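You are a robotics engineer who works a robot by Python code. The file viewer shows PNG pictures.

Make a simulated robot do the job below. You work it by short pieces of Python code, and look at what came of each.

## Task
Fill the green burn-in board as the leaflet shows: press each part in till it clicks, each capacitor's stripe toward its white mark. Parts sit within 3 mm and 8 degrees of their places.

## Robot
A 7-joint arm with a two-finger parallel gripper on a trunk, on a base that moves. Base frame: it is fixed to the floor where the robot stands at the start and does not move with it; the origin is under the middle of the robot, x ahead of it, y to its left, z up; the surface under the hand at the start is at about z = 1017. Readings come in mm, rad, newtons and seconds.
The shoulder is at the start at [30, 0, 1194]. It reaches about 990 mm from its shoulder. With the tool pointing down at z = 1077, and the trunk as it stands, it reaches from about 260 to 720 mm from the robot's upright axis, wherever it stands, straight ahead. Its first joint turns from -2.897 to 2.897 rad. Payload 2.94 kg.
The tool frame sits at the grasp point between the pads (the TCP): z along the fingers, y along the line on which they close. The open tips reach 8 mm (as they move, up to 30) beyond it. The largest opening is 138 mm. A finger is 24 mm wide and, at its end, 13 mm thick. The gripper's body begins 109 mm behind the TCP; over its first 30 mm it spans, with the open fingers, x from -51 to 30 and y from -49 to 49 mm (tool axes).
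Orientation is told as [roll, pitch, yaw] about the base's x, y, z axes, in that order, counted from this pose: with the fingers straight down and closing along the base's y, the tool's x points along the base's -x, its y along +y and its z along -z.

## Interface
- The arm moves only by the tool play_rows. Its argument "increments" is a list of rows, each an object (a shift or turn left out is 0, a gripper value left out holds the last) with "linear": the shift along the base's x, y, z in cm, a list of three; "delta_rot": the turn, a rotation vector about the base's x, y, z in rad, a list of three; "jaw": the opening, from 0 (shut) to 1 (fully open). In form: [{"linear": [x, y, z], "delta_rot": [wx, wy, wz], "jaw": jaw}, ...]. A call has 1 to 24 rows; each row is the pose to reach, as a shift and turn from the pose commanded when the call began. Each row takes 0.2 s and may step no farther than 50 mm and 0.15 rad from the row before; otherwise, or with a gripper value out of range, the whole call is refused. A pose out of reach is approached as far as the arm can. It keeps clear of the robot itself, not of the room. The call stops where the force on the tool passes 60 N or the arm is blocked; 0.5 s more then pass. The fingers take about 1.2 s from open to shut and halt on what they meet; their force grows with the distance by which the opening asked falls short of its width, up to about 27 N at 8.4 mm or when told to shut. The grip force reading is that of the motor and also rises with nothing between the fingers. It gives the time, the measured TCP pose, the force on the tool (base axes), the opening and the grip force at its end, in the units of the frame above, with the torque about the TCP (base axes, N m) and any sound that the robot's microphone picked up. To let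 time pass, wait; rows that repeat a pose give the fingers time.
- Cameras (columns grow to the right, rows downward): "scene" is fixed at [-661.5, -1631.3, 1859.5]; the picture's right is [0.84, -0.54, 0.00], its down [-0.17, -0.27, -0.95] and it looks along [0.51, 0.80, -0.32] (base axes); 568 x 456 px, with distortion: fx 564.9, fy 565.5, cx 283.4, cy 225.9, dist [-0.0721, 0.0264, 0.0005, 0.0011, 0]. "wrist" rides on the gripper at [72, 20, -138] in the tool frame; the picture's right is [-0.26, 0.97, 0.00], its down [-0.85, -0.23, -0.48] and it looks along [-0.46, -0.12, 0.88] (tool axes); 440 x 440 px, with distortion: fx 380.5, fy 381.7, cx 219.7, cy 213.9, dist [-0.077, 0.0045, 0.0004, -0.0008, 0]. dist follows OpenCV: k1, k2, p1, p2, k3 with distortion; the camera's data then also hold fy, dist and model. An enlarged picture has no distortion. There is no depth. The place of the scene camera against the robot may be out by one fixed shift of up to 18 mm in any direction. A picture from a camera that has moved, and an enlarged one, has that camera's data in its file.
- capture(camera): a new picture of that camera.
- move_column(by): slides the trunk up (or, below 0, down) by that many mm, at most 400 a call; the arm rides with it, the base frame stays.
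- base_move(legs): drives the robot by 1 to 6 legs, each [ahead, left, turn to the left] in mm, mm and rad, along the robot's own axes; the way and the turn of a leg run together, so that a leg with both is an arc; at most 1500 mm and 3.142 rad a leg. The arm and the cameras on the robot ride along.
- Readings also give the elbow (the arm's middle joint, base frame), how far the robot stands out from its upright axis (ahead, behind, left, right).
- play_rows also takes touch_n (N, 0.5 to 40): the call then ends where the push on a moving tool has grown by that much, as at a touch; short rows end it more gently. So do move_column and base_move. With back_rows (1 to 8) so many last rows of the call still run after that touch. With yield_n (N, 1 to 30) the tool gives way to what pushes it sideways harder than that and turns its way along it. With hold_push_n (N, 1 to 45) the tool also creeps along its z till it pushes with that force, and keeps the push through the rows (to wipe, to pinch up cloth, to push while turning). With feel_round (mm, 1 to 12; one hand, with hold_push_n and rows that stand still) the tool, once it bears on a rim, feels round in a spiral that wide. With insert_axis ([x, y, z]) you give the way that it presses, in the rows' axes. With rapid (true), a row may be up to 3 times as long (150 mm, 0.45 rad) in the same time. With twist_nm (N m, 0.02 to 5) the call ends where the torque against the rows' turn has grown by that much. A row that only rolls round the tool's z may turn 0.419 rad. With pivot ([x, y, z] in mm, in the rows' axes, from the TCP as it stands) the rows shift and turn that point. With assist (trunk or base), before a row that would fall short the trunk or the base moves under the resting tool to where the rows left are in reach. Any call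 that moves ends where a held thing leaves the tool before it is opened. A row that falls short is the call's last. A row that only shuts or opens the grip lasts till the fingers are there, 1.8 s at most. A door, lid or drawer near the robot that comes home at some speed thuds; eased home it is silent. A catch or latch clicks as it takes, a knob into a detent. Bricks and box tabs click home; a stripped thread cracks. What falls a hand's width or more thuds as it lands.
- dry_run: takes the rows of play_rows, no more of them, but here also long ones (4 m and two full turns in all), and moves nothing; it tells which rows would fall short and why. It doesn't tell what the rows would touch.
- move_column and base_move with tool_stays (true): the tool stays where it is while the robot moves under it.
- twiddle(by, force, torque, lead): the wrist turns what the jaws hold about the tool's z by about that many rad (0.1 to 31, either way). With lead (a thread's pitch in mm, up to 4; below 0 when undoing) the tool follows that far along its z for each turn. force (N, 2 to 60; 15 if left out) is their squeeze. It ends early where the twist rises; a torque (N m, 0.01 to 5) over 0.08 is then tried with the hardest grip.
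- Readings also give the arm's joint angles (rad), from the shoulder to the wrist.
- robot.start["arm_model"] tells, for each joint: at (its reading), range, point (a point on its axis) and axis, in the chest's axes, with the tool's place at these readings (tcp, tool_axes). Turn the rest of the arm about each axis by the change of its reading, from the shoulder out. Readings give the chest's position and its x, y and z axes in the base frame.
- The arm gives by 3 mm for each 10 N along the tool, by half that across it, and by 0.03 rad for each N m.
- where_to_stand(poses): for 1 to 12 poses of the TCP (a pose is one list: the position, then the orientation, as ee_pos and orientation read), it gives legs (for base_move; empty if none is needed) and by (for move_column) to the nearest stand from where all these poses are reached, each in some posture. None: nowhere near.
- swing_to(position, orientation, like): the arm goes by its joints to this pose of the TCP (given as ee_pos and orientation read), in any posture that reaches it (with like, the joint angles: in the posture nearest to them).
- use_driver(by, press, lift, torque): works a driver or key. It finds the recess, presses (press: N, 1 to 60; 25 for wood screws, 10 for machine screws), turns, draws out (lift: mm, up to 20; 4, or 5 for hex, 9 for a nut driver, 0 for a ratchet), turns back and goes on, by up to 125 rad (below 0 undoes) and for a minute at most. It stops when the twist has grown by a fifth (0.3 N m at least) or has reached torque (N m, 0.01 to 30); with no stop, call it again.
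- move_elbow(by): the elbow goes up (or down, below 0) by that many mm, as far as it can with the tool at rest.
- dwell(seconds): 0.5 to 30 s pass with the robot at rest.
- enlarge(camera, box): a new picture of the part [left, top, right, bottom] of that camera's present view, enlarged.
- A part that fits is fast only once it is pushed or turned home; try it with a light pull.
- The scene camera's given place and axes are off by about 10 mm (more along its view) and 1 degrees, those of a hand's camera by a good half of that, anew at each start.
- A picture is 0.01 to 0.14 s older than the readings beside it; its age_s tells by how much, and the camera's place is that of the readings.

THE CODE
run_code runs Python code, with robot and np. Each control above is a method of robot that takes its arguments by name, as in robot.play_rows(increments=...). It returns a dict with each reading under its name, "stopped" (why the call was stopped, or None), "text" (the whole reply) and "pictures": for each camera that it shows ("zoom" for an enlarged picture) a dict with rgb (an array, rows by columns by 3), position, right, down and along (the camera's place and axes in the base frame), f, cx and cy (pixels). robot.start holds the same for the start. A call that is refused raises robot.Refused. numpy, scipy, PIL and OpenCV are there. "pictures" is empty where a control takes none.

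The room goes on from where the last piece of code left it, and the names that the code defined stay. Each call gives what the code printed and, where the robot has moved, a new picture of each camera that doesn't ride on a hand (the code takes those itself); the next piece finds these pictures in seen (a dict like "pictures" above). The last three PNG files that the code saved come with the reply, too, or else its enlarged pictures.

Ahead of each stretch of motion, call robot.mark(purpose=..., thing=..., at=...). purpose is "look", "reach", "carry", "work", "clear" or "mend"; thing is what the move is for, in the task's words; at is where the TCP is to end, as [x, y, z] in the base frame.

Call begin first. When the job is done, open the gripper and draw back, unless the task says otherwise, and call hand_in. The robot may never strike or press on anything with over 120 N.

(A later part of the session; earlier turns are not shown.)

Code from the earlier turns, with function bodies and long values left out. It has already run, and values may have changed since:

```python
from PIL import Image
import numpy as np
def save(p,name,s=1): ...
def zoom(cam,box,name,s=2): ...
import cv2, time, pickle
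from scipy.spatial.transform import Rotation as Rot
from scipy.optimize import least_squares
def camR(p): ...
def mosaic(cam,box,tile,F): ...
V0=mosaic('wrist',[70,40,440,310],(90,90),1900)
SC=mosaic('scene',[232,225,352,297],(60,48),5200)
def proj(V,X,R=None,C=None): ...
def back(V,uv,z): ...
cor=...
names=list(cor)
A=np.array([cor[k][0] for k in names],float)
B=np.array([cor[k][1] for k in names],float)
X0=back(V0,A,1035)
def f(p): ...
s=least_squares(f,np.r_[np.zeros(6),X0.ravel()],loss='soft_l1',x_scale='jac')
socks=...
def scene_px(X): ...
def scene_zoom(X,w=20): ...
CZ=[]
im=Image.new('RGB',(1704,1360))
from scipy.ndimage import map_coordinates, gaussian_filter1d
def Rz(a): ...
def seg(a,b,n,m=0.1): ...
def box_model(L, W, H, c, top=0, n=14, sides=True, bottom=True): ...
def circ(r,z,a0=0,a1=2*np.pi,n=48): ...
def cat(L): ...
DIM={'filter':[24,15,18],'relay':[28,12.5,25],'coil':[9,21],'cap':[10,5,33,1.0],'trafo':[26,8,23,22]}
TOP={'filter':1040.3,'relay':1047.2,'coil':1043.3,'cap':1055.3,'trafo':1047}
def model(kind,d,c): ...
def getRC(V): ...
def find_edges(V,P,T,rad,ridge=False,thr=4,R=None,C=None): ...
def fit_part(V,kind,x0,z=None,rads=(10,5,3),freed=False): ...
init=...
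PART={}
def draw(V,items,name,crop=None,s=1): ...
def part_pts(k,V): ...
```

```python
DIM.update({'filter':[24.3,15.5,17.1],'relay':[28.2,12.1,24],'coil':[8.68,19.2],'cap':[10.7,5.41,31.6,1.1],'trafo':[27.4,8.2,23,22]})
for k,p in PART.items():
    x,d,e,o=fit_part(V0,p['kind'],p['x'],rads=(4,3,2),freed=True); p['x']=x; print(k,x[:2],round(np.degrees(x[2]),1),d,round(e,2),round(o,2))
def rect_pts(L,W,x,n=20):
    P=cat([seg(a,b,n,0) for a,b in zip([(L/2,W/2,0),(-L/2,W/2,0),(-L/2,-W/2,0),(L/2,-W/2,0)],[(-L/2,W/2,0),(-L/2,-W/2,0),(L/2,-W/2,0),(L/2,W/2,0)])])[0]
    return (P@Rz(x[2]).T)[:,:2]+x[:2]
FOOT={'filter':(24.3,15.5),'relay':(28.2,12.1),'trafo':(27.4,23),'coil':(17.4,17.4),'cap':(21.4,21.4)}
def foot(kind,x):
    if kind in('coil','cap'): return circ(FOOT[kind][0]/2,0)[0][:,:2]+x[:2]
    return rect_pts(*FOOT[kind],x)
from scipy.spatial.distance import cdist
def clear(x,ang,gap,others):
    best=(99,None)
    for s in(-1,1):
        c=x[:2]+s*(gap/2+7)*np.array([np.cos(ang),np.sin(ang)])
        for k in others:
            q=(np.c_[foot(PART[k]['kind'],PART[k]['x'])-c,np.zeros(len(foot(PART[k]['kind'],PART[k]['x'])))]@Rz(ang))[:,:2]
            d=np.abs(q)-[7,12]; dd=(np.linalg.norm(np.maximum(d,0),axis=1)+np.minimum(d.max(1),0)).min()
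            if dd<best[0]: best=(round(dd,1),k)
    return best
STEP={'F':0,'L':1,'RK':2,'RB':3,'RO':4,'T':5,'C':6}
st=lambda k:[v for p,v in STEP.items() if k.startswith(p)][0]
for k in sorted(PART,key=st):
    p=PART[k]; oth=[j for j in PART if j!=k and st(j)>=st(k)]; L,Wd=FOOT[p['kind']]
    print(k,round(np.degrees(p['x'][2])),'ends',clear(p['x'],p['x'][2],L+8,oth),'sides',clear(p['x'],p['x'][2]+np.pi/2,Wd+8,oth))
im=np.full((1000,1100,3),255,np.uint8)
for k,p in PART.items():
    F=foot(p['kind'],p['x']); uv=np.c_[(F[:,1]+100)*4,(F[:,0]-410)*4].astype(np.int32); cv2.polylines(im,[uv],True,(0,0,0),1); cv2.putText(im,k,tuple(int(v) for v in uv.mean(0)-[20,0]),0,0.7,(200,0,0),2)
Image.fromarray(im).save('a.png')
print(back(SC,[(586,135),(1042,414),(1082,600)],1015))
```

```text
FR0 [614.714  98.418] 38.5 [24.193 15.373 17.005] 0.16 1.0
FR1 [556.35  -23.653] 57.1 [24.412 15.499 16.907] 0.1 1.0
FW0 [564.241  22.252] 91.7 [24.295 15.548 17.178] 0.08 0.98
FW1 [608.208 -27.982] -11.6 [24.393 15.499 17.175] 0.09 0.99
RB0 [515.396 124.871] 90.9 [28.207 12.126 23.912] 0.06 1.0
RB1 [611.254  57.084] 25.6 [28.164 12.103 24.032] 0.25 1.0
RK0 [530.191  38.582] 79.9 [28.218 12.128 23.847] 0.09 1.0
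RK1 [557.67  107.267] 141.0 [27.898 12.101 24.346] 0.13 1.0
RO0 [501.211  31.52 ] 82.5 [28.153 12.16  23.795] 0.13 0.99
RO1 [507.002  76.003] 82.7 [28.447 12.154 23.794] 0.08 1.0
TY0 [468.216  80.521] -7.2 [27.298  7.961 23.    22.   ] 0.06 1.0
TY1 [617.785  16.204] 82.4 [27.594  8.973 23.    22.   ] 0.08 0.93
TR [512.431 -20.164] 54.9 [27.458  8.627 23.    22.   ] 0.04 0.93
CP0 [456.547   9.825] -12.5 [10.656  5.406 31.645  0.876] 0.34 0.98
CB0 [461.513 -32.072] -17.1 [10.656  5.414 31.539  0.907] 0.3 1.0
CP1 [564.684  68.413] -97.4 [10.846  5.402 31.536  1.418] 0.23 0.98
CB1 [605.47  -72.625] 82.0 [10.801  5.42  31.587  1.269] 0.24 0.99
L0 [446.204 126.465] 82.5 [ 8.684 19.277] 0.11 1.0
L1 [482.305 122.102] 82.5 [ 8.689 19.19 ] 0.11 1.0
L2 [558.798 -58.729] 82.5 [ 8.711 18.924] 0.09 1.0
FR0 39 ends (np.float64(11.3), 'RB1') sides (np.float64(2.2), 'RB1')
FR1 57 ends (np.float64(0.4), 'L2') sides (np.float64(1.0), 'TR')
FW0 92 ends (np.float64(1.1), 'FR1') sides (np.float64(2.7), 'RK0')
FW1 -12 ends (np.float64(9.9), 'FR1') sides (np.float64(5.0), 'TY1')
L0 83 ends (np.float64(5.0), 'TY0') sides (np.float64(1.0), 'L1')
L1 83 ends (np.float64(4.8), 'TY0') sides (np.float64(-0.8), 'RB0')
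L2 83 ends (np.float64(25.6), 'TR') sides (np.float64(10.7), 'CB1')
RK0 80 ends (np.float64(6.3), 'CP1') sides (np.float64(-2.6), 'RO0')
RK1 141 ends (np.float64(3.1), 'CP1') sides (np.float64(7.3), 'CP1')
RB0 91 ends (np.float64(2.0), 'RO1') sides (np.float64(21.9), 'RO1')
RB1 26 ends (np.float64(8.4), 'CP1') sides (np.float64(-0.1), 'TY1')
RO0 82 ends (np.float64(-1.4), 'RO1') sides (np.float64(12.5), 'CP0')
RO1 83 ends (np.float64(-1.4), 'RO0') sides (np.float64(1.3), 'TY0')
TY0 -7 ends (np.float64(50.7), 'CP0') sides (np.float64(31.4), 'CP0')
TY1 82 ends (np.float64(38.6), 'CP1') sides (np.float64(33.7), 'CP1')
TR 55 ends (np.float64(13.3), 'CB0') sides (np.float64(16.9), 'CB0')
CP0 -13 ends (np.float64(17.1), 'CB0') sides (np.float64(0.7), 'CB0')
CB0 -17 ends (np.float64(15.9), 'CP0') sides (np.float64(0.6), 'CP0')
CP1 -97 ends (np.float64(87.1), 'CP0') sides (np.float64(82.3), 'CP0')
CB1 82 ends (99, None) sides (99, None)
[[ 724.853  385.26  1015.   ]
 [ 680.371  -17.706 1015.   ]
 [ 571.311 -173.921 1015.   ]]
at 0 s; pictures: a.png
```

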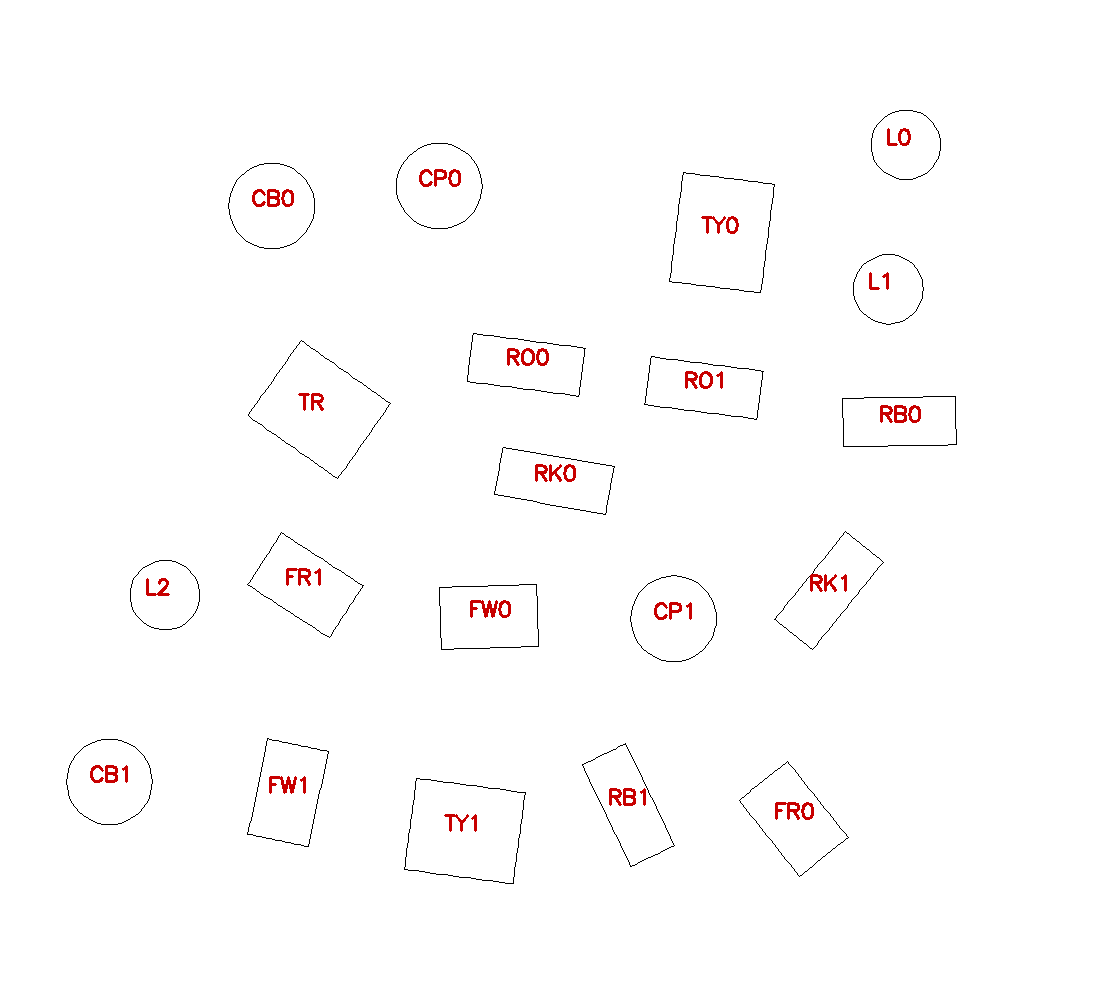

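```python
V0['ee']=np.array(robot.start['ee_pos']);V0['ori']=np.array(robot.start['orientation'])
robot.mark(purpose='reach',thing='stand between the parts and the burn-in board',at=[446,236,1262])
r=robot.base_move(legs=[[15,180,0]]); print(r['text']); last=r
V1=mosaic('wrist',[0,20,440,330],(90,90),1900); V1['ee']=np.array(r['ee_pos']);V1['ori']=np.array(r['orientation'])
print({k:v for k,v in V1.items() if k!='rgb'}); print(repr(r['ee_pos']),repr(r['orientation']),r.keys())
save(V1,'a.png')
```

```text
t: 2.4
ee_pos: [446.6, 236.1, 1262.4]
orientation: [-0.001, 0.0, 0.003]
ft_force: [0.2, 0.0, -0.9]
torque: [0.02, 0.01, 0.05]
finger_gap: 137.9
grasp_force: 0.2
joint angles: [-0.105, 0.056, 0.035, 1.658, -0.002, 1.428, 0.141]
elbow: [99.3, 187.8, 1549.3]
trunk travel left (down, up): [-414.0, 40.0]
robot x, y, heading: [17.4, 179.1, 0.001]
stands out: [482.0, 283.0, 283.0, 283.0]
chest position: [15.9, 180.1, 1193.2]
chest axes: [[1.0, 0.0015, 0.0001], [-0.0015, 1.0, -0.0001], [-0.0001, 0.0001, 1.0]]
{'f': 1900, 'cx': 1150.708968450904, 'cy': 1020.0393044306812, 'position': array([ 374.3,  256.3, 1400.2]), 'right': array([0.261, 0.965, 0.001]), 'down': array([ 0.849, -0.23 ,  0.477]), 'along': array([ 0.46 , -0.124, -0.879]), 'cam': 'wrist', 'n': 24, 'ee': array([ 446.6,  236.1, 1262.4]), 'ori': array([-0.001,  0.   ,  0.003])}
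[446.6, 236.1, 1262.4] [-0.001, 0.0, 0.003] dict_keys(['stopped', 'text', 't', 'ee_pos', 'orientation', 'ft_force', 'torque', 'finger_gap', 'grasp_force', 'joint angles', 'elbow', 'trunk travel left (down, up)', 'robot x, y, heading', 'stands out', 'chest position', 'chest axes', 'pictures'])
at 2 s; pictures: scene
```

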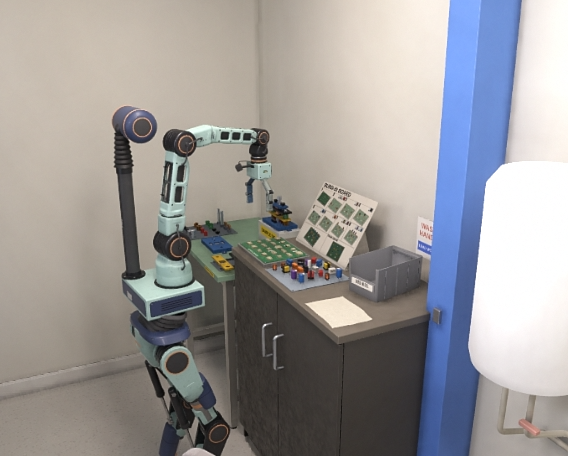

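View /workdir/runs/start0/a.png

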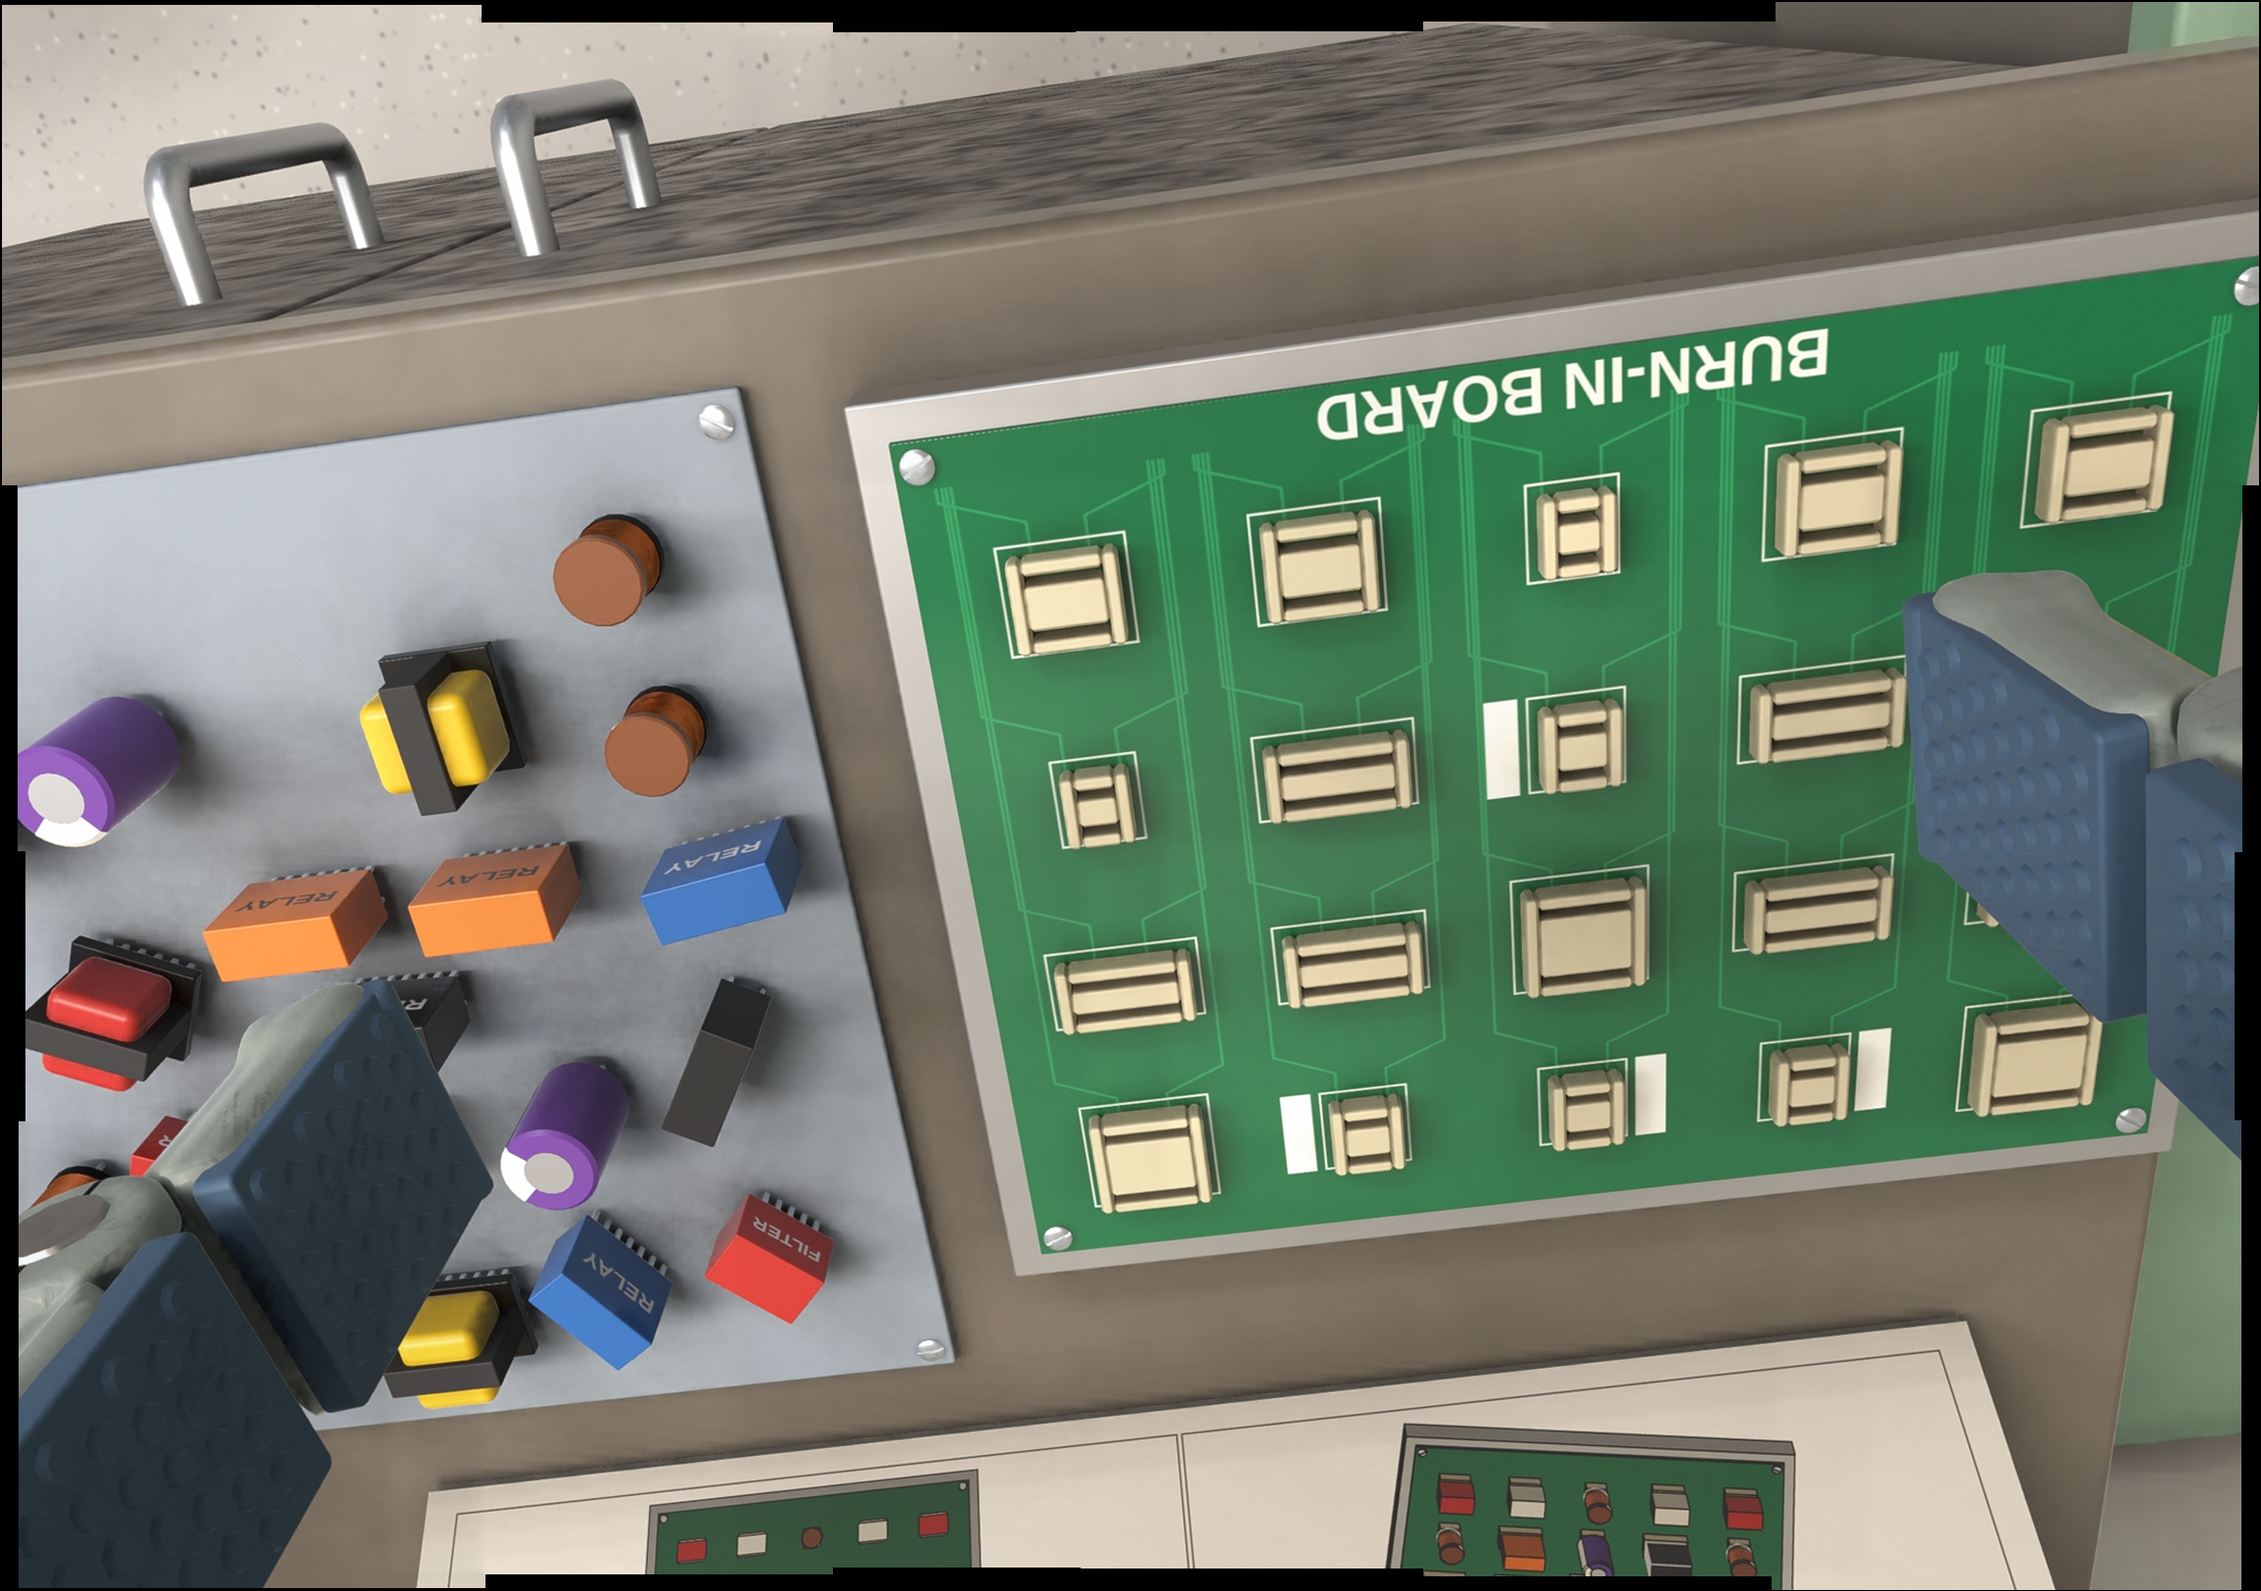

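```python
LAY=[['filter','filter','coil','filter','filter'],['coil','relay','cap','relay','coil'],['relay','relay','trafo','relay','relay'],['trafo','cap','cap','cap','trafo']]
sc_=2310/2296
cs={(0,0):[(1010,557),(1142,540),(1156,652),(1028,668)],(0,4):[(2063,418),(2205,399),(2190,519),(2052,535)],(1,0):[(1066,774),(1153,765),(1164,851),(1080,861)],(1,1):[(1271,749),(1435,730),(1441,816),(1280,835)],
(1,2):[(1550,710),(1650,698),(1651,794),(1553,805)],(3,0):[(1096,1125),(1226,1112),(1239,1212),(1113,1225)],(2,2):[(1534,895),(1674,879),(1674,994),(1538,1009)]}
for k,v in cs.items():
    X=back(V1,np.array(v)*sc_,1029.5); print(k,X.mean(0),np.linalg.norm(X-np.roll(X,-1,0),axis=1))
for k in ['FR0','RB0','RB1','RK1','RO0','RO1','L0','L1','CP1','TY0']:
    p=PART[k]; x,d,e,o=fit_part(V1,p['kind'],p['x'],rads=(10,6,3,2),freed=False); print(k,x-p['x'],round(e,2))
```

```text
(0, 0) [ 475.532  216.748 1029.5  ] [26.272 22.859 26.203 22.856]
(0, 4) [ 502.359  418.618 1029.5  ] [26.383 22.907 26.462 22.518]
(1, 0) [ 520.306  210.895 1029.5  ] [18.278 19.623 18.105 19.975]
(1, 1) [ 526.916  261.401 1029.5  ] [33.984 19.3   34.148 19.475]
(1, 2) [ 533.521  311.82  1029.5  ] [20.376 21.231 20.482 21.124]
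(3, 0) [ 609.747  198.822 1029.5  ] [30.116 27.953 30.091 28.174]
(2, 2) [ 578.224  305.966 1029.5  ] [29.969 28.215 30.065 28.201]
FR0 [-0.594  3.178  0.009] 0.09
RB0 [-0.658  0.252 -0.004] 0.15
RB1 [-0.675  3.023  0.011] 0.16
RK1 [-0.759  3.376 -0.005] 0.16
RO0 [-1.319  0.515  0.002] 0.23
RO1 [-0.847  3.436  0.   ] 0.12
L0 [-1.124 -1.023  0.   ] 0.41
L1 [-0.63   2.871 -0.   ] 0.76
CP1 [-0.724  2.161  0.066] 0.39
TY0 [-1.701 -2.355 -0.004] 0.1
at 2 s; pictures: none, as the robot has not moved
```

```python
from scipy.sparse import lil_matrix
R0=np.diag([-1.,1,-1])
def ori2R(o): return Rot.from_euler('xyz',o).as_matrix()@R0
# nominal camera in the tool frame
RCT=(R0.T@camR(V0)+R0.T@camR(V1))/2; u,s_,vt=np.linalg.svd(RCT); RCT=u@vt
PCT=np.array([72,19.5,-138.])
print(RCT.T)
HE=np.zeros(6)
def setcam(V,he=None,e=None):
    he=HE if he is None else he; e=V.get('e',np.zeros(6)) if e is None else e
    if 'Rn' not in V: V['Rn']=camR(V)
    Rn=V['Rn']; R=Rot.from_rotvec(e[:3]).as_matrix()@Rn@Rot.from_rotvec(he[:3]).as_matrix(); C=V['position']+Rn@he[3:]+e[3:]
    return R,C
def upd(V): V['R'],V['C']=setcam(V)
def toolpose(V):
    Rt=camR(V)@RCT.T; return Rt,np.array(V['position'])-Rt@PCT
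BRD=np.array([555.9,308.9,1029.5,np.radians(82.45),51,45.1])
SILK={'filter':[26.25,22.85],'coil':[18.2,19.8],'relay':[34.05,19.4],'cap':[20.4,21.2],'trafo':[30.05,28.1]}
SH=6.5
def sock(i,j,B=None):
    B=BRD if B is None else B
    return B[:3]+Rz(B[3])@[(j-2)*B[4],-(i-1.5)*B[5],0]
def silk_pts(B,S,n=8):
    L=[]
    t=np.linspace(-0.42,0.42,n); o=np.ones(n)*0.5
    U=np.r_[np.c_[t,o],np.c_[t,-o],np.c_[o,t],np.c_[-o,t]]; Tt=np.r_[np.tile([1.,0,0],(2*n,1)),np.tile([0,1.,0],(2*n,1))]; R=Rz(B[3])
    for i in range(4):
        for j in range(5):
            L.append((np.c_[U*S[LAY[i][j]],np.zeros(4*n)]@R.T+sock(i,j,B),Tt@R.T))
    return cat(L)
HGT={'filter':17.1,'relay':24,'coil':19.2,'cap':31.6,'trafo':24}
def obbs(V,skip=None):
    O=[]
    for k in V.get('tray',PART):
        if k==skip: continue
        p=PART[k];kd=p['kind']; O.append((np.r_[p['x'][:2],TOP[kd]-HGT[kd]/2-3],Rz(p['x'][2]),np.r_[np.array(FOOT[kd])/2+0.7,HGT[kd]/2+3.7]))
    for i in range(4):
        for j in range(5):
            kd=LAY[i][j]
            if (i,j)==skip: continue
            O.append((sock(i,j)+[0,0,SH/2],Rz(BRD[3]),np.r_[np.array(SILK[kd])/2-1.3,SH/2]))
            if (i,j) in V.get('filled',[]): O.append((sock(i,j)+[0,0,SH+HGT[kd]/2],Rz(BRD[3]),np.r_[np.array(FOOT[kd])/2+0.8,HGT[kd]/2+0.5]))
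    if V.get('cam')!='scene':
        Rt,pt=toolpose(V); g=V.get('gap',138); tip=V.get('tip',8 if g>130 else 29)
        for s in(-1,1):
            O.append((pt+Rt@[0,s*(g/2+7),tip-60],Rt,np.array([13,8.5,61])))
            O.append((pt+Rt@[0,s*(g/2+11),tip-85],Rt,np.array([16,12,55])))
        O.append((pt+Rt@[-10,0,-150],Rt,np.array([42,51,43])))
        if V.get('held') and skip!='held':
            O.append((pt+Rt@[0,0,tip+6],Rt,np.array([16,16,24])))
    return O
def visible(V,P,skip=None):
    R,C=getRC(V); uv=proj(V,P); h,w=V['rgb'].shape[:2]
    ok=(uv[:,0]>8)&(uv[:,1]>8)&(uv[:,0]<w-8)&(uv[:,1]<h-8)&(((P-C)@R)[:,2]>10)
    for c,Rb,hs in obbs(V,skip):
        o=(C-c)@Rb; d=(P-C)@Rb; d=np.where(np.abs(d)<1e-9,1e-9,d)
        t1=(-hs-o)/d;t2=(hs-o)/d; tn=np.minimum(t1,t2).max(1); tf=np.maximum(t1,t2).min(1)
        ok&=~((tn<tf)&(tn<1)&(tf>0))
    return ok
KINDS=list(DIM); PK=list(PART)
def pack(views):
    return np.r_[HE,BRD,np.ravel([SILK[k] for k in KINDS]),[TOP[k] for k in KINDS],np.concatenate([DIM[k] for k in KINDS]),np.ravel([PART[k]['x'] for k in PK]),np.ravel([V.get('e',np.zeros(6)) for V in views])]
def unpack(p):
    he=p[:6];B=p[6:12];S=dict(zip(KINDS,p[12:22].reshape(5,2)));Tp=dict(zip(KINDS,p[22:27]));D={};o=27
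    for k in KINDS: D[k]=p[o:o+len(DIM[k])];o+=len(DIM[k])
    X=dict(zip(PK,p[o:o+60].reshape(20,3)));o+=60
    return he,B,S,Tp,D,X,p[o:].reshape(-1,6)
def wpart(kind,d,c,x,z):
    P,T=model(kind,d,c);R=Rz(x[2]);return P@R.T+[x[0],x[1],z],T@R.T
def BA(views,rad=3,it=3,sig=(0.0006,0.15),verbose=True):
    global HE,BRD
    obs=[]
    for vi,V in enumerate(views):
        upd(V); R,C=getRC(V)
        P,T=silk_pts(BRD,SILK); vis=visible(V,P); ppm=V['f']/np.linalg.norm(C-P[vis].mean(0)) if vis.any() else 1
        if vis.sum()>10:
            q,n,ok=find_edges(V,P[vis],T[vis],rad,ridge=max(1.1,0.22*ppm),thr=8); idx=np.where(vis)[0][ok]; obs.append((vi,'B',None,idx,q[ok],n[ok]))
        for k in V.get('tray',PART):
            p=PART[k];kd=p['kind'];c=Rz(p['x'][2]).T@(C-np.r_[p['x'][:2],TOP[kd]]);P,T=wpart(kd,DIM[kd],c,p['x'],TOP[kd]);vis=visible(V,P,k)
            if vis.sum()>15:
                q,n,ok=find_edges(V,P[vis],T[vis],rad); obs.append((vi,k,c,np.where(vis)[0][ok],q[ok],n[ok]))
    p0=pack(views); p=p0.copy(); nv=len(views)
    wp=np.full(len(p0),0.05); mu=p0.copy(); wp[:3]=1/0.02;wp[3:6]=1/6; mu[:6]=0; wp[-6*nv:]=np.tile([1/sig[0]]*3+[1/sig[1]]*3,nv); mu[-6*nv:]=0
    for i,k in enumerate(PK):
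        if PART[k]['kind']=='coil': wp[len(p0)-6*nv-60+3*i+2]=1e4
    cache={}
    def res(p):
        he,B,S,Tp,D,X,E=unpack(p); cams=[setcam(V,he,e) for V,e in zip(views,E)]; out=[]
        for oi,(vi,k,c,idx,q,n) in enumerate(obs):
            if k=='B': key=(oi,p[6:22].tobytes())
            else: kd=PART[k]['kind']; key=(oi,D[kd].tobytes(),X[k].tobytes(),Tp[kd])
            if key not in cache: cache[key]=(silk_pts(B,S)[0] if k=='B' else wpart(kd,D[kd],c,X[k],Tp[kd])[0])[idx]
            out.append(((proj(views[vi],cache[key],*cams[vi])-q)*n).sum(1))
        return out
    for _ in range(it):
        r=np.concatenate(res(p)); J=np.zeros((len(r),len(p)))
        for i in range(len(p)):
            pp=p.copy();pp[i]+=1e-5;J[:,i]=(np.concatenate(res(pp))-r)/1e-5
        dp=np.zeros(len(p))
        for _ in range(8):
            rr=r+J@dp; w=1/(1+(rr/(0.25*rad))**2)
            H=J.T@(J*w[:,None])+np.diag(wp**2); dp=-np.linalg.solve(H,J.T@(w*r)+wp**2*(p-mu))
        p=p+dp
    he,B,S,Tp,D,X,E=unpack(p); HE=he.copy();BRD=B.copy()
    for k in KINDS: SILK[k]=S[k].copy();TOP[k]=Tp[k];DIM[k]=D[k].copy()
    for k in PK: PART[k]['x']=X[k].copy()
    for V,e in zip(views,E): V['e']=e.copy();upd(V)
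    if verbose:
        rs=res(p); print('med',np.median(np.abs(np.concatenate(rs))),'HE',HE[:3]*1000,'tool',RCT@HE[3:],'BRD',BRD,np.degrees(BRD[3]))
        print('bad',[(o[0],o[1],round(float(np.percentile(np.abs(r),75)),2)) for o,r in zip(obs,rs) if len(r) and np.percentile(np.abs(r),75)>0.6])
        print('E',np.c_[E[:,:3]*1000,E[:,3:]])
V0['tray']=list(PK);V1['tray']=list(PK)
dz=-6.3
for k,p in PART.items():
    z=TOP[p['kind']]; uv=proj(V0,np.r_[p['x'][:2],z]); p['x'][:2]=back(V0,uv,z+dz)[0,:2]
for k in KINDS: TOP[k]+=dz; DIM[k]=np.array(DIM[k])*1.018
for z in (1029.5,1025,1023,1021):
    print(z,back(V0,[(1553,289),(1696,270),(1546,409),(1501,1011)],z)[:,:2].ravel()-back(V1,np.array([(1010,557),(1142,540),(1028,668),(1113,1225)])*sc_,z)[:,:2].ravel())
```

```text
[[-0.261  0.965 -0.   ]
 [-0.849 -0.23  -0.476]
 [-0.46  -0.124  0.879]]
1029.5 [ 0.864 -3.425  0.801 -3.314  0.732 -3.215  0.5   -3.007]
1025 [ 1.049 -1.291  0.985 -1.178  0.915 -1.078  0.68  -0.867]
1023 [ 1.131 -0.342  1.067 -0.229  0.997 -0.128  0.76   0.083]
1021 [1.213 0.607 1.149 0.72  1.078 0.822 0.84  1.034]
at 2 s; pictures: none, as the robot has not moved
```

```python
k_=(1400.2-1022.5)/(1400.2-1029.5)
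BRD[:2]=V1['position'][:2]+(BRD[:2]-V1['position'][:2])*k_; BRD[2]=1022.5; BRD[4:]*=k_
for k in KINDS: SILK[k]=np.array(SILK[k])*k_
t0=time.time()
VIEWS=[V0,V1]
for rad in (8,5,3,2.5): BA(VIEWS,rad,it=1)
print(time.time()-t0,SILK,TOP,DIM)
draw(V1,[silk_pts(BRD,SILK)[0]]+[part_pts(k,V1) for k in PART],'a.png',crop=(0,300,2300,1450),s=0.9)
```

```text
med 0.27435003687955517 HE [ 1.606  6.005 -5.238] tool [ 0.519 -1.332 -0.643] BRD [ 558.201  311.278 1022.756    1.446   51.965   46.017] 82.87442515957011
bad [(0, 'FW1', 0.75), (0, 'RK1', 0.66), (0, 'RO1', 0.76), (0, 'TY0', 1.48), (0, 'TY1', 0.93), (0, 'CP0', 0.69), (0, 'CB0', 0.86), (0, 'CP1', 0.72), (0, 'CB1', 0.74), (1, 'RK0', 1.16), (1, 'TY1', 2.77), (1, 'TR', 3.33), (1, 'CP0', 0.98), (1, 'CP1', 0.77), (1, 'L0', 0.72), (1, 'L1', 0.75)]
E [[-0.264 -0.21  -0.9   -0.004  0.001 -0.081]
 [ 0.266  0.211  0.907  0.004 -0.002  0.081]]
med 0.22679080323711126 HE [ 2.35   5.812 -5.368] tool [ 0.127 -0.881 -0.247] BRD [ 558.229  311.71  1022.281    1.446   51.95    45.984] 82.87769080201008
bad [(0, 'FW1', 0.67), (0, 'RK1', 0.61), (0, 'RO1', 0.79), (0, 'TY0', 1.85), (0, 'TY1', 0.69), (0, 'CB0', 0.62), (0, 'CP1', 0.62), (1, 'RK0', 1.67), (1, 'TY0', 0.69), (1, 'TY1', 1.06), (1, 'TR', 1.39), (1, 'CP0', 0.65), (1, 'CP1', 0.69)]
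E [[-0.235 -0.143 -0.978 -0.003  0.    -0.007]
 [ 0.237  0.144  0.985  0.003 -0.001  0.008]]
med 0.18686221714570928 HE [ 2.348  5.846 -5.323] tool [-0.065 -0.674  0.073] BRD [ 558.243  311.777 1022.359    1.446   51.895   45.941] 82.87416905199439
bad [(0, 'RK1', 0.63), (0, 'RO1', 0.79), (1, 'RK0', 0.77), (1, 'TY0', 1.12), (1, 'TR', 0.65)]
E [[-0.026 -0.159 -0.912 -0.003 -0.    -0.014]
 [ 0.029  0.16   0.918  0.003  0.     0.014]]
med 0.17099093229149237 HE [ 2.162  5.882 -5.285] tool [-0.066 -0.475  0.109] BRD [ 558.234  311.895 1022.548    1.446   51.868   45.925] 82.87144319842668
bad [(0, 'RK1', 0.63), (0, 'RO1', 0.74), (1, 'RK0', 0.8), (1, 'TY0', 1.6)]
E [[ 0.069 -0.161 -0.859 -0.003 -0.    -0.013]
 [-0.066  0.162  0.866  0.003  0.     0.013]]
1.330592155456543 {'filter': array([26.598, 23.067]), 'coil': array([18.554, 20.105]), 'relay': array([34.597, 19.856]), 'cap': array([20.606, 21.699]), 'trafo': array([30.595, 28.747])} {'filter': np.float64(1032.368650566307), 'relay': np.float64(1039.406061969746), 'coil': np.float64(1034.1861107347722), 'cap': np.float64(1046.8888804358564), 'trafo': np.float64(1040.716260201252)} {'filter': array([24.801, 15.769, 17.472]), 'relay': array([28.722, 12.363, 24.56 ]), 'coil': array([ 8.923, 19.464]), 'cap': array([10.958,  5.527, 32.347,  1.127]), 'trafo': array([27.791,  9.069, 23.414, 22.396])}
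at 2 s; pictures: none, as the robot has not moved
```

View /workdir/runs/start0/a.png

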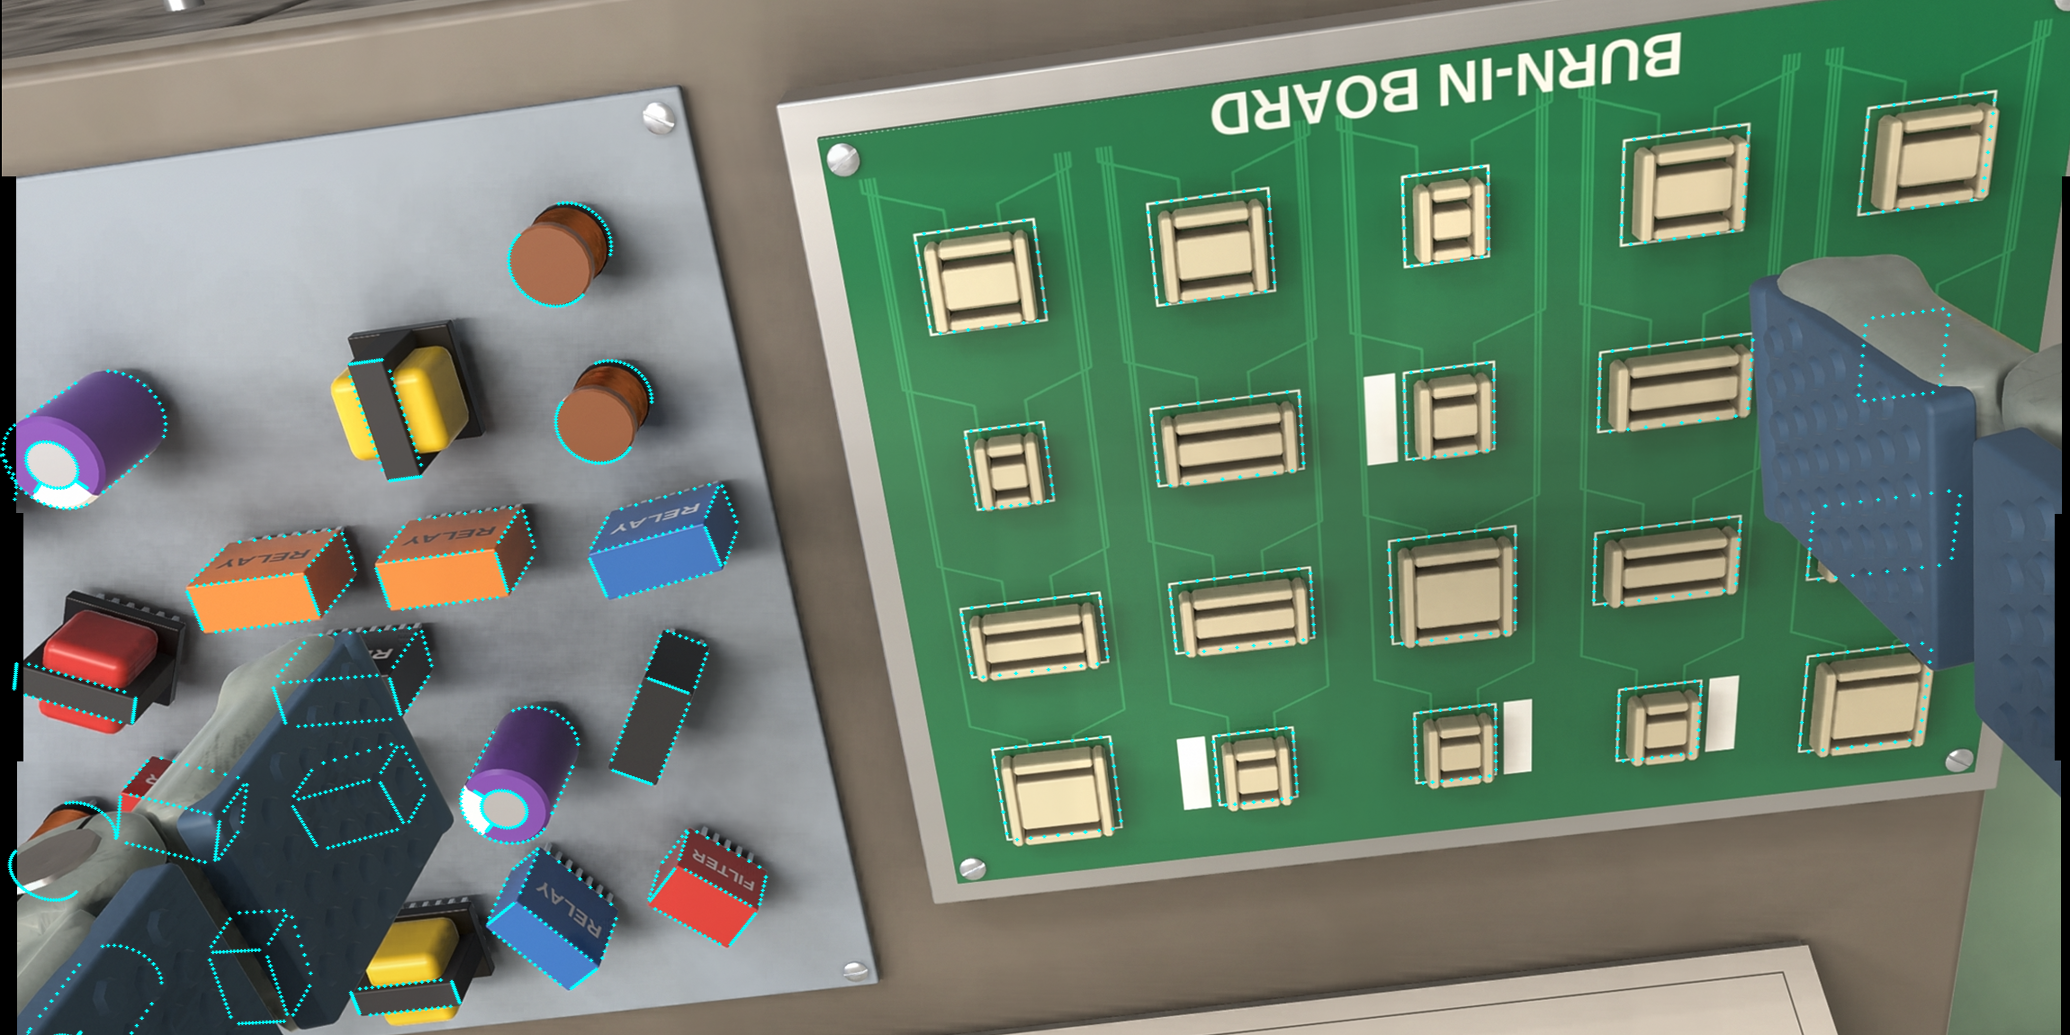

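```python
VF=mosaic('wrist',[0,120,440,420],(110,110),1520)
def toolcam(he=None):
    he=HE if he is None else he
    return RCT@Rot.from_rotvec(he[:3]).as_matrix(),PCT+RCT@he[3:]
def rectify(V,o,a,b,w,h,s,R=None,C=None):
    i,j=np.meshgrid(np.arange(int(w*s))/s,np.arange(int(h*s))/s)
    P=np.array(o,float)+i.reshape(-1,1)*np.array(a)+j.reshape(-1,1)*np.array(b)
    uv=proj(V,P,R,C).reshape(*i.shape,2).astype(np.float32)
    return cv2.remap(V['rgb'],uv[...,0],uv[...,1],cv2.INTER_CUBIC)
R,C=toolcam()
ims=[rectify(VF,[-25,s*68.95,-65],[1,0,0],[0,0,1],50,90,14,R,C) for s in(-1,1)]
ims[0]=np.clip(ims[0]*2.8,0,255).astype(np.uint8); ims[1]=np.clip(ims[1]*1.8,0,255).astype(np.uint8)
Image.fromarray(np.hstack(ims)).save('p1.png')
G1=zoom('scene',[236,172,286,212],'p2.png')
print(C)
```

```text
[  71.934   19.025 -137.891]
at 2 s; pictures: p1.png, p2.png
```

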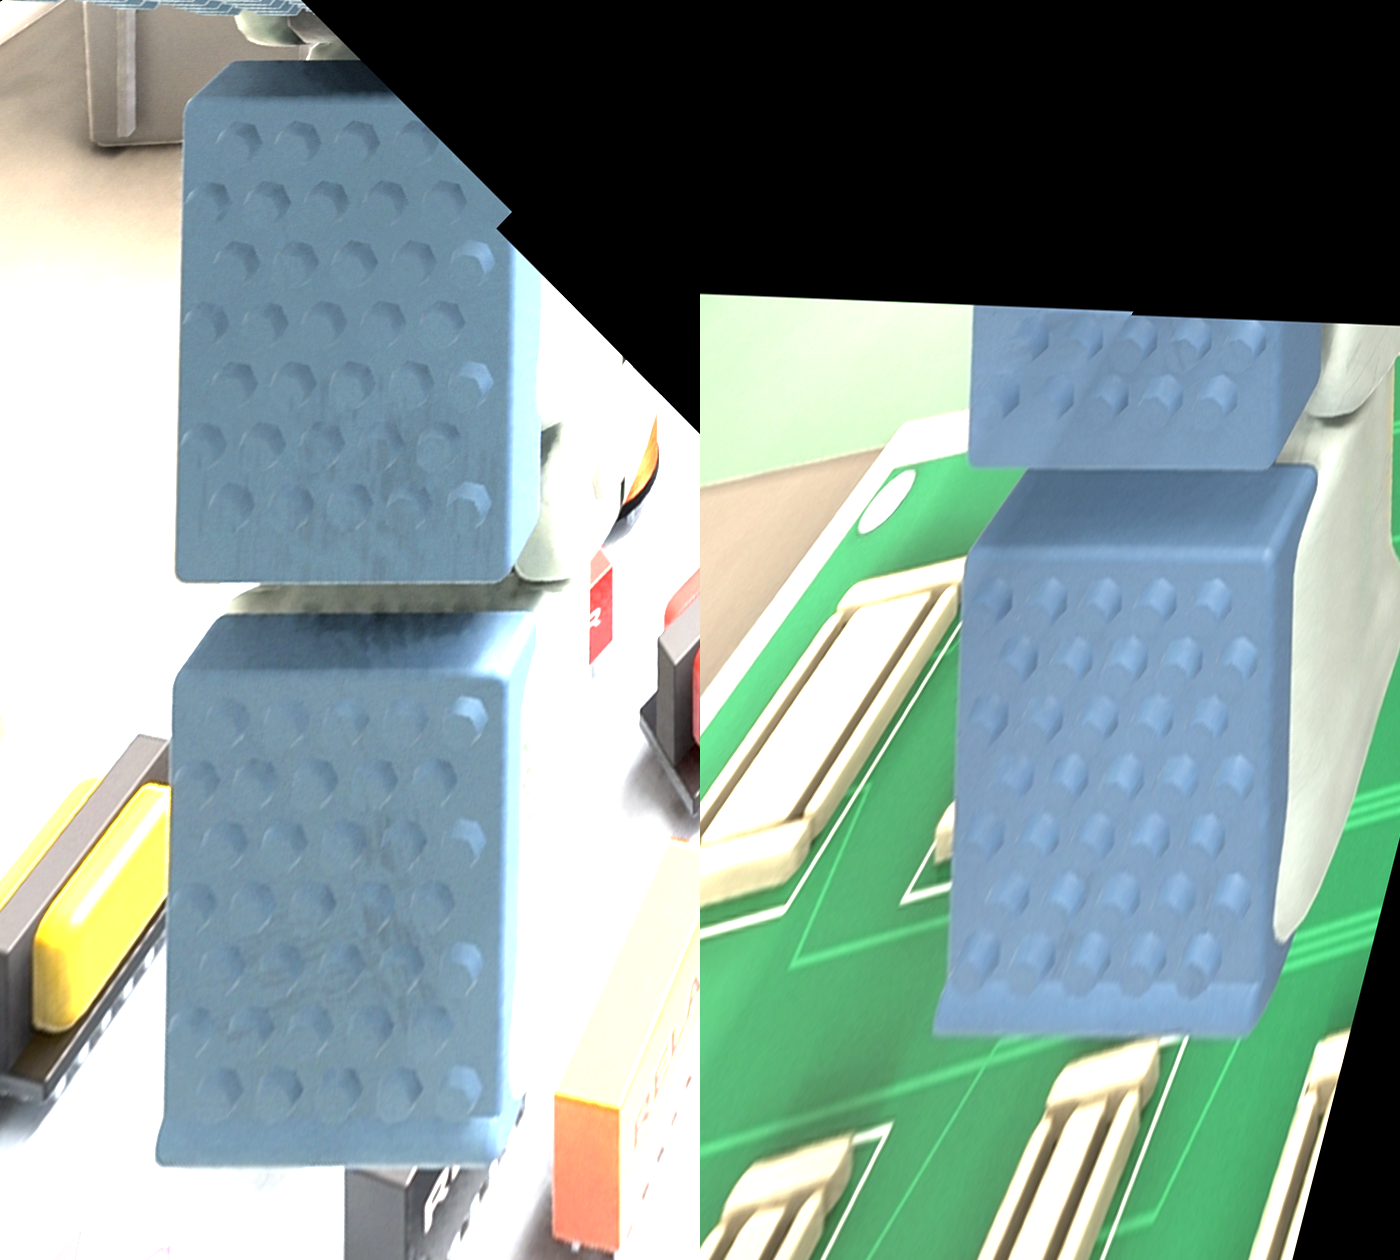

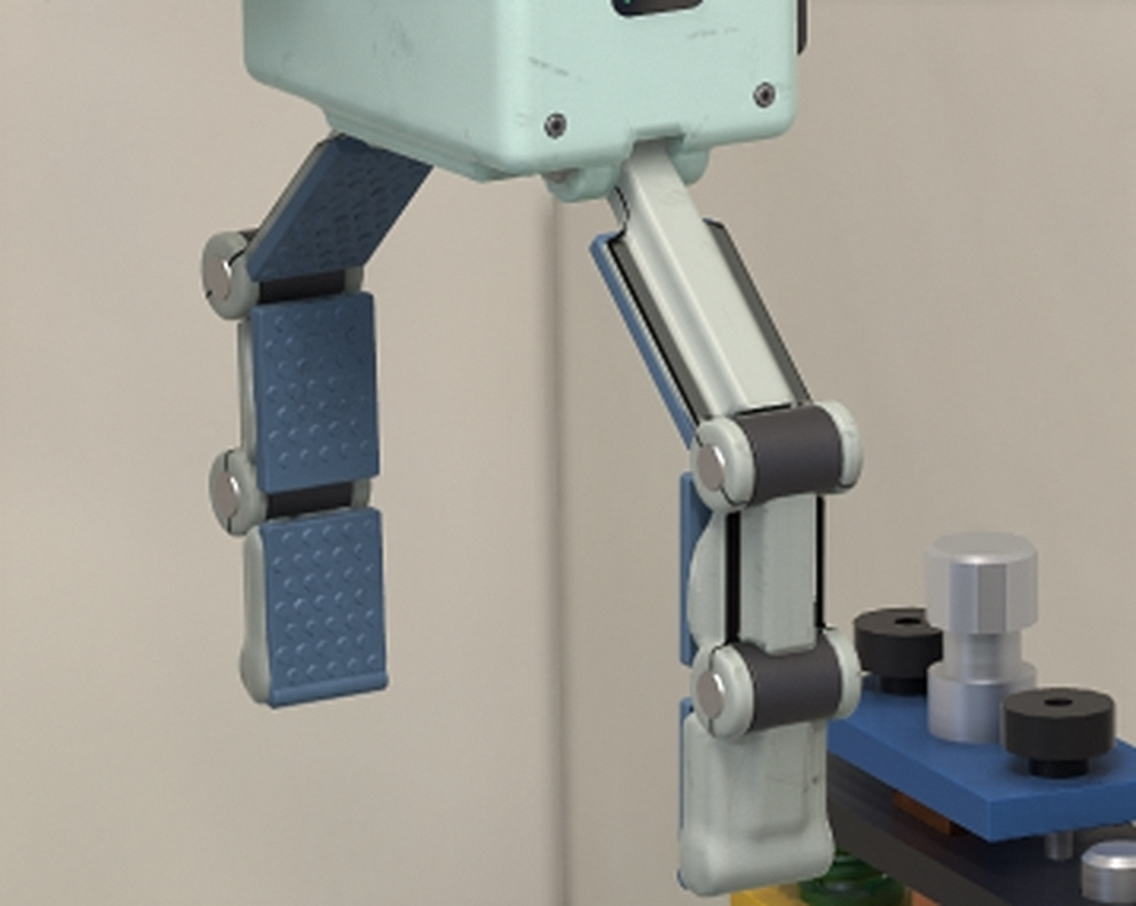

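```python
import inspect
def set_he_t(ct):
    global HE
    d=np.array(ct)-(PCT+RCT@HE[3:]); HE[3:]=RCT.T@(np.array(ct)-PCT); w=R0@d
    BRD[:3]+=w
    for k in PK: PART[k]['x'][:2]+=w[:2]
    for k in KINDS: TOP[k]+=w[2]
    for V in VIEWS: upd(V)
set_he_t([70.5,16.4,-143])
CMD=dict(p=toolpose(V1)[1].copy(),R=np.eye(3),gap=138.)
print(CMD,PART['FR0'],TOP)
LOG=[]
def brief(r):
    ex=[l for l in r['text'].split('\n') if l.split(':')[0] not in('t','ee_pos','orientation','ft_force','torque','finger_gap','grasp_force','joint angles','elbow','trunk travel left (down, up)','robot x, y, heading','stands out','chest position','chest axes')]
    print('t',r['t'],r['ee_pos'],r['orientation'],'F',r['ft_force'],'T',r['torque'],'gap',r['finger_gap'],r['grasp_force'],ex)
def play(rows,show=True,**kw):
    # rows: (position, rotation from the downward pose, gap)
    global last
    inc=[]
    for p,R,g in rows:
        d={'linear':[float(v) for v in (np.array(p)-CMD['p'])/10],'delta_rot':[float(v) for v in Rot.from_matrix(R@CMD['R'].T).as_rotvec()]}
        if g is not None: d['jaw']=float(np.clip(g/138,0,1))
        inc.append(d)
    r=robot.play_rows(increments=inc,**kw); last=r
    CMD['p']=np.array(rows[-1][0],float);CMD['R']=rows[-1][1].copy()
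    gs=[g for _,_,g in rows if g is not None]
    if gs: CMD['gap']=gs[-1]
    LOG.append((dict(CMD),r['text']))
    if show: brief(r)
    return r
def profile(n,ramp=0.3):
    t=np.linspace(0,1,2001); v=np.minimum(1,np.minimum(t,1-t)/ramp); s=np.cumsum(v); s=(s-s[0])/(s[-1]-s[0])
    return np.interp(np.arange(1,n+1)/n,t,s)
def path(pts,R1,gap=None,vmax=44,rot_from=0.0,gap_from=0.0,cut=25,nmin=3):
    # rounded polyline from the commanded pose; turn and opening begin after rot_from / gap_from mm of the way
    P=[CMD['p']]+[np.array(p,float) for p in pts]; Q=[P[0]]
    for a,b,c in zip(P,P[1:],P[2:]):
        la=np.linalg.norm(b-a);lc=np.linalg.norm(c-b);u=b+(a-b)/la*min(cut,la*0.45);v=b+(c-b)/lc*min(cut*1.6,lc*0.45)
        Q+=[(1-t)**2*u+2*t*(1-t)*b+t*t*v for t in np.linspace(0,1,12)]
    Q=np.array(Q+[P[-1]]); s=np.r_[0,np.cumsum(np.linalg.norm(np.diff(Q,axis=0),axis=1))]; L=s[-1]
    rv=Rot.from_matrix(R1@CMD['R'].T).as_rotvec(); ss=np.linspace(0,L,600); fr=np.clip((ss-rot_from)/max(L-rot_from,1e-6),0,1)
    cost=np.r_[0,np.cumsum(np.maximum(np.diff(ss)/vmax,np.diff(fr)*np.linalg.norm(rv)/0.14))]
    n=max(nmin,int(np.ceil(cost[-1]+2))); ramp=min(0.5,2/n)
    rows=[]
    for u in profile(n,ramp):
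        d=np.interp(u*cost[-1],cost,ss)
        rows.append((np.array([np.interp(d,s,Q[:,k]) for k in range(3)]),Rot.from_rotvec(rv*np.interp(d,ss,fr)).as_matrix()@CMD['R'],gap if d>=gap_from else None))
    return rows
TRAY=list(PK);FILLED=[];HELD=None
def look(box=(20,20,420,320),tile=110,F=1520):
    V=mosaic('wrist',list(box),(tile,tile),F); V.update(tray=list(TRAY),filled=list(FILLED),held=HELD,gap=last['finger_gap'],ee=np.array(last['ee_pos']),ori=np.array(last['orientation']),cmd=dict(CMD)); upd(V)
    Rt,pt=toolpose(V); print('cam tool-cmd',pt-CMD['p'],Rot.from_matrix(Rt@(CMD['R']@R0).T).as_rotvec()*1000,'ee-cmd',V['ee']-CMD['p'])
    return V
x=PART['FR0']['x']; yaw=x[2]-np.pi/2
robot.mark(purpose='reach',thing='red filter',at=[float(x[0]),float(x[1]),1055])
rows=path([[x[0],x[1],1150],[x[0],x[1],1100]],Rz(yaw),gap=36); print(len(rows))
r=play(rows)
V2=look(); save(V2,'v.png'); G2=scene_zoom(np.r_[x[:2],1085],40); save(G2,'g.png',2)
```

```text
{'p': array([ 446.336,  236.827, 1262.215]), 'R': array([[1., 0., 0.],
       [0., 1., 0.],
       [0., 0., 1.]]), 'gap': 138.0} {'kind': 'filter', 'x': array([620.991,  98.665,   0.684])} {'filter': np.float64(1037.4776822138301), 'relay': np.float64(1044.515093617269), 'coil': np.float64(1039.2951423822954), 'cap': np.float64(1051.9979120833796), 'trafo': np.float64(1045.8252918487751)}
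9
t 4.7 [621.5, 99.3, 1101.4] [-0.003, -0.002, -0.889] F [0.1, 0.5, 0.7] T [0.0, 0.03, -0.02] gap 35.9 0.2 ["joints allow a turn about the tool's z of: [2.618, -4.189]"]
cam tool-cmd [-0.06   0.311 -1.129] [-1.821  1.781 -1.646] ee-cmd [0.509 0.635 1.4  ]
at 5 s; pictures: scene, v.png, g.png
```

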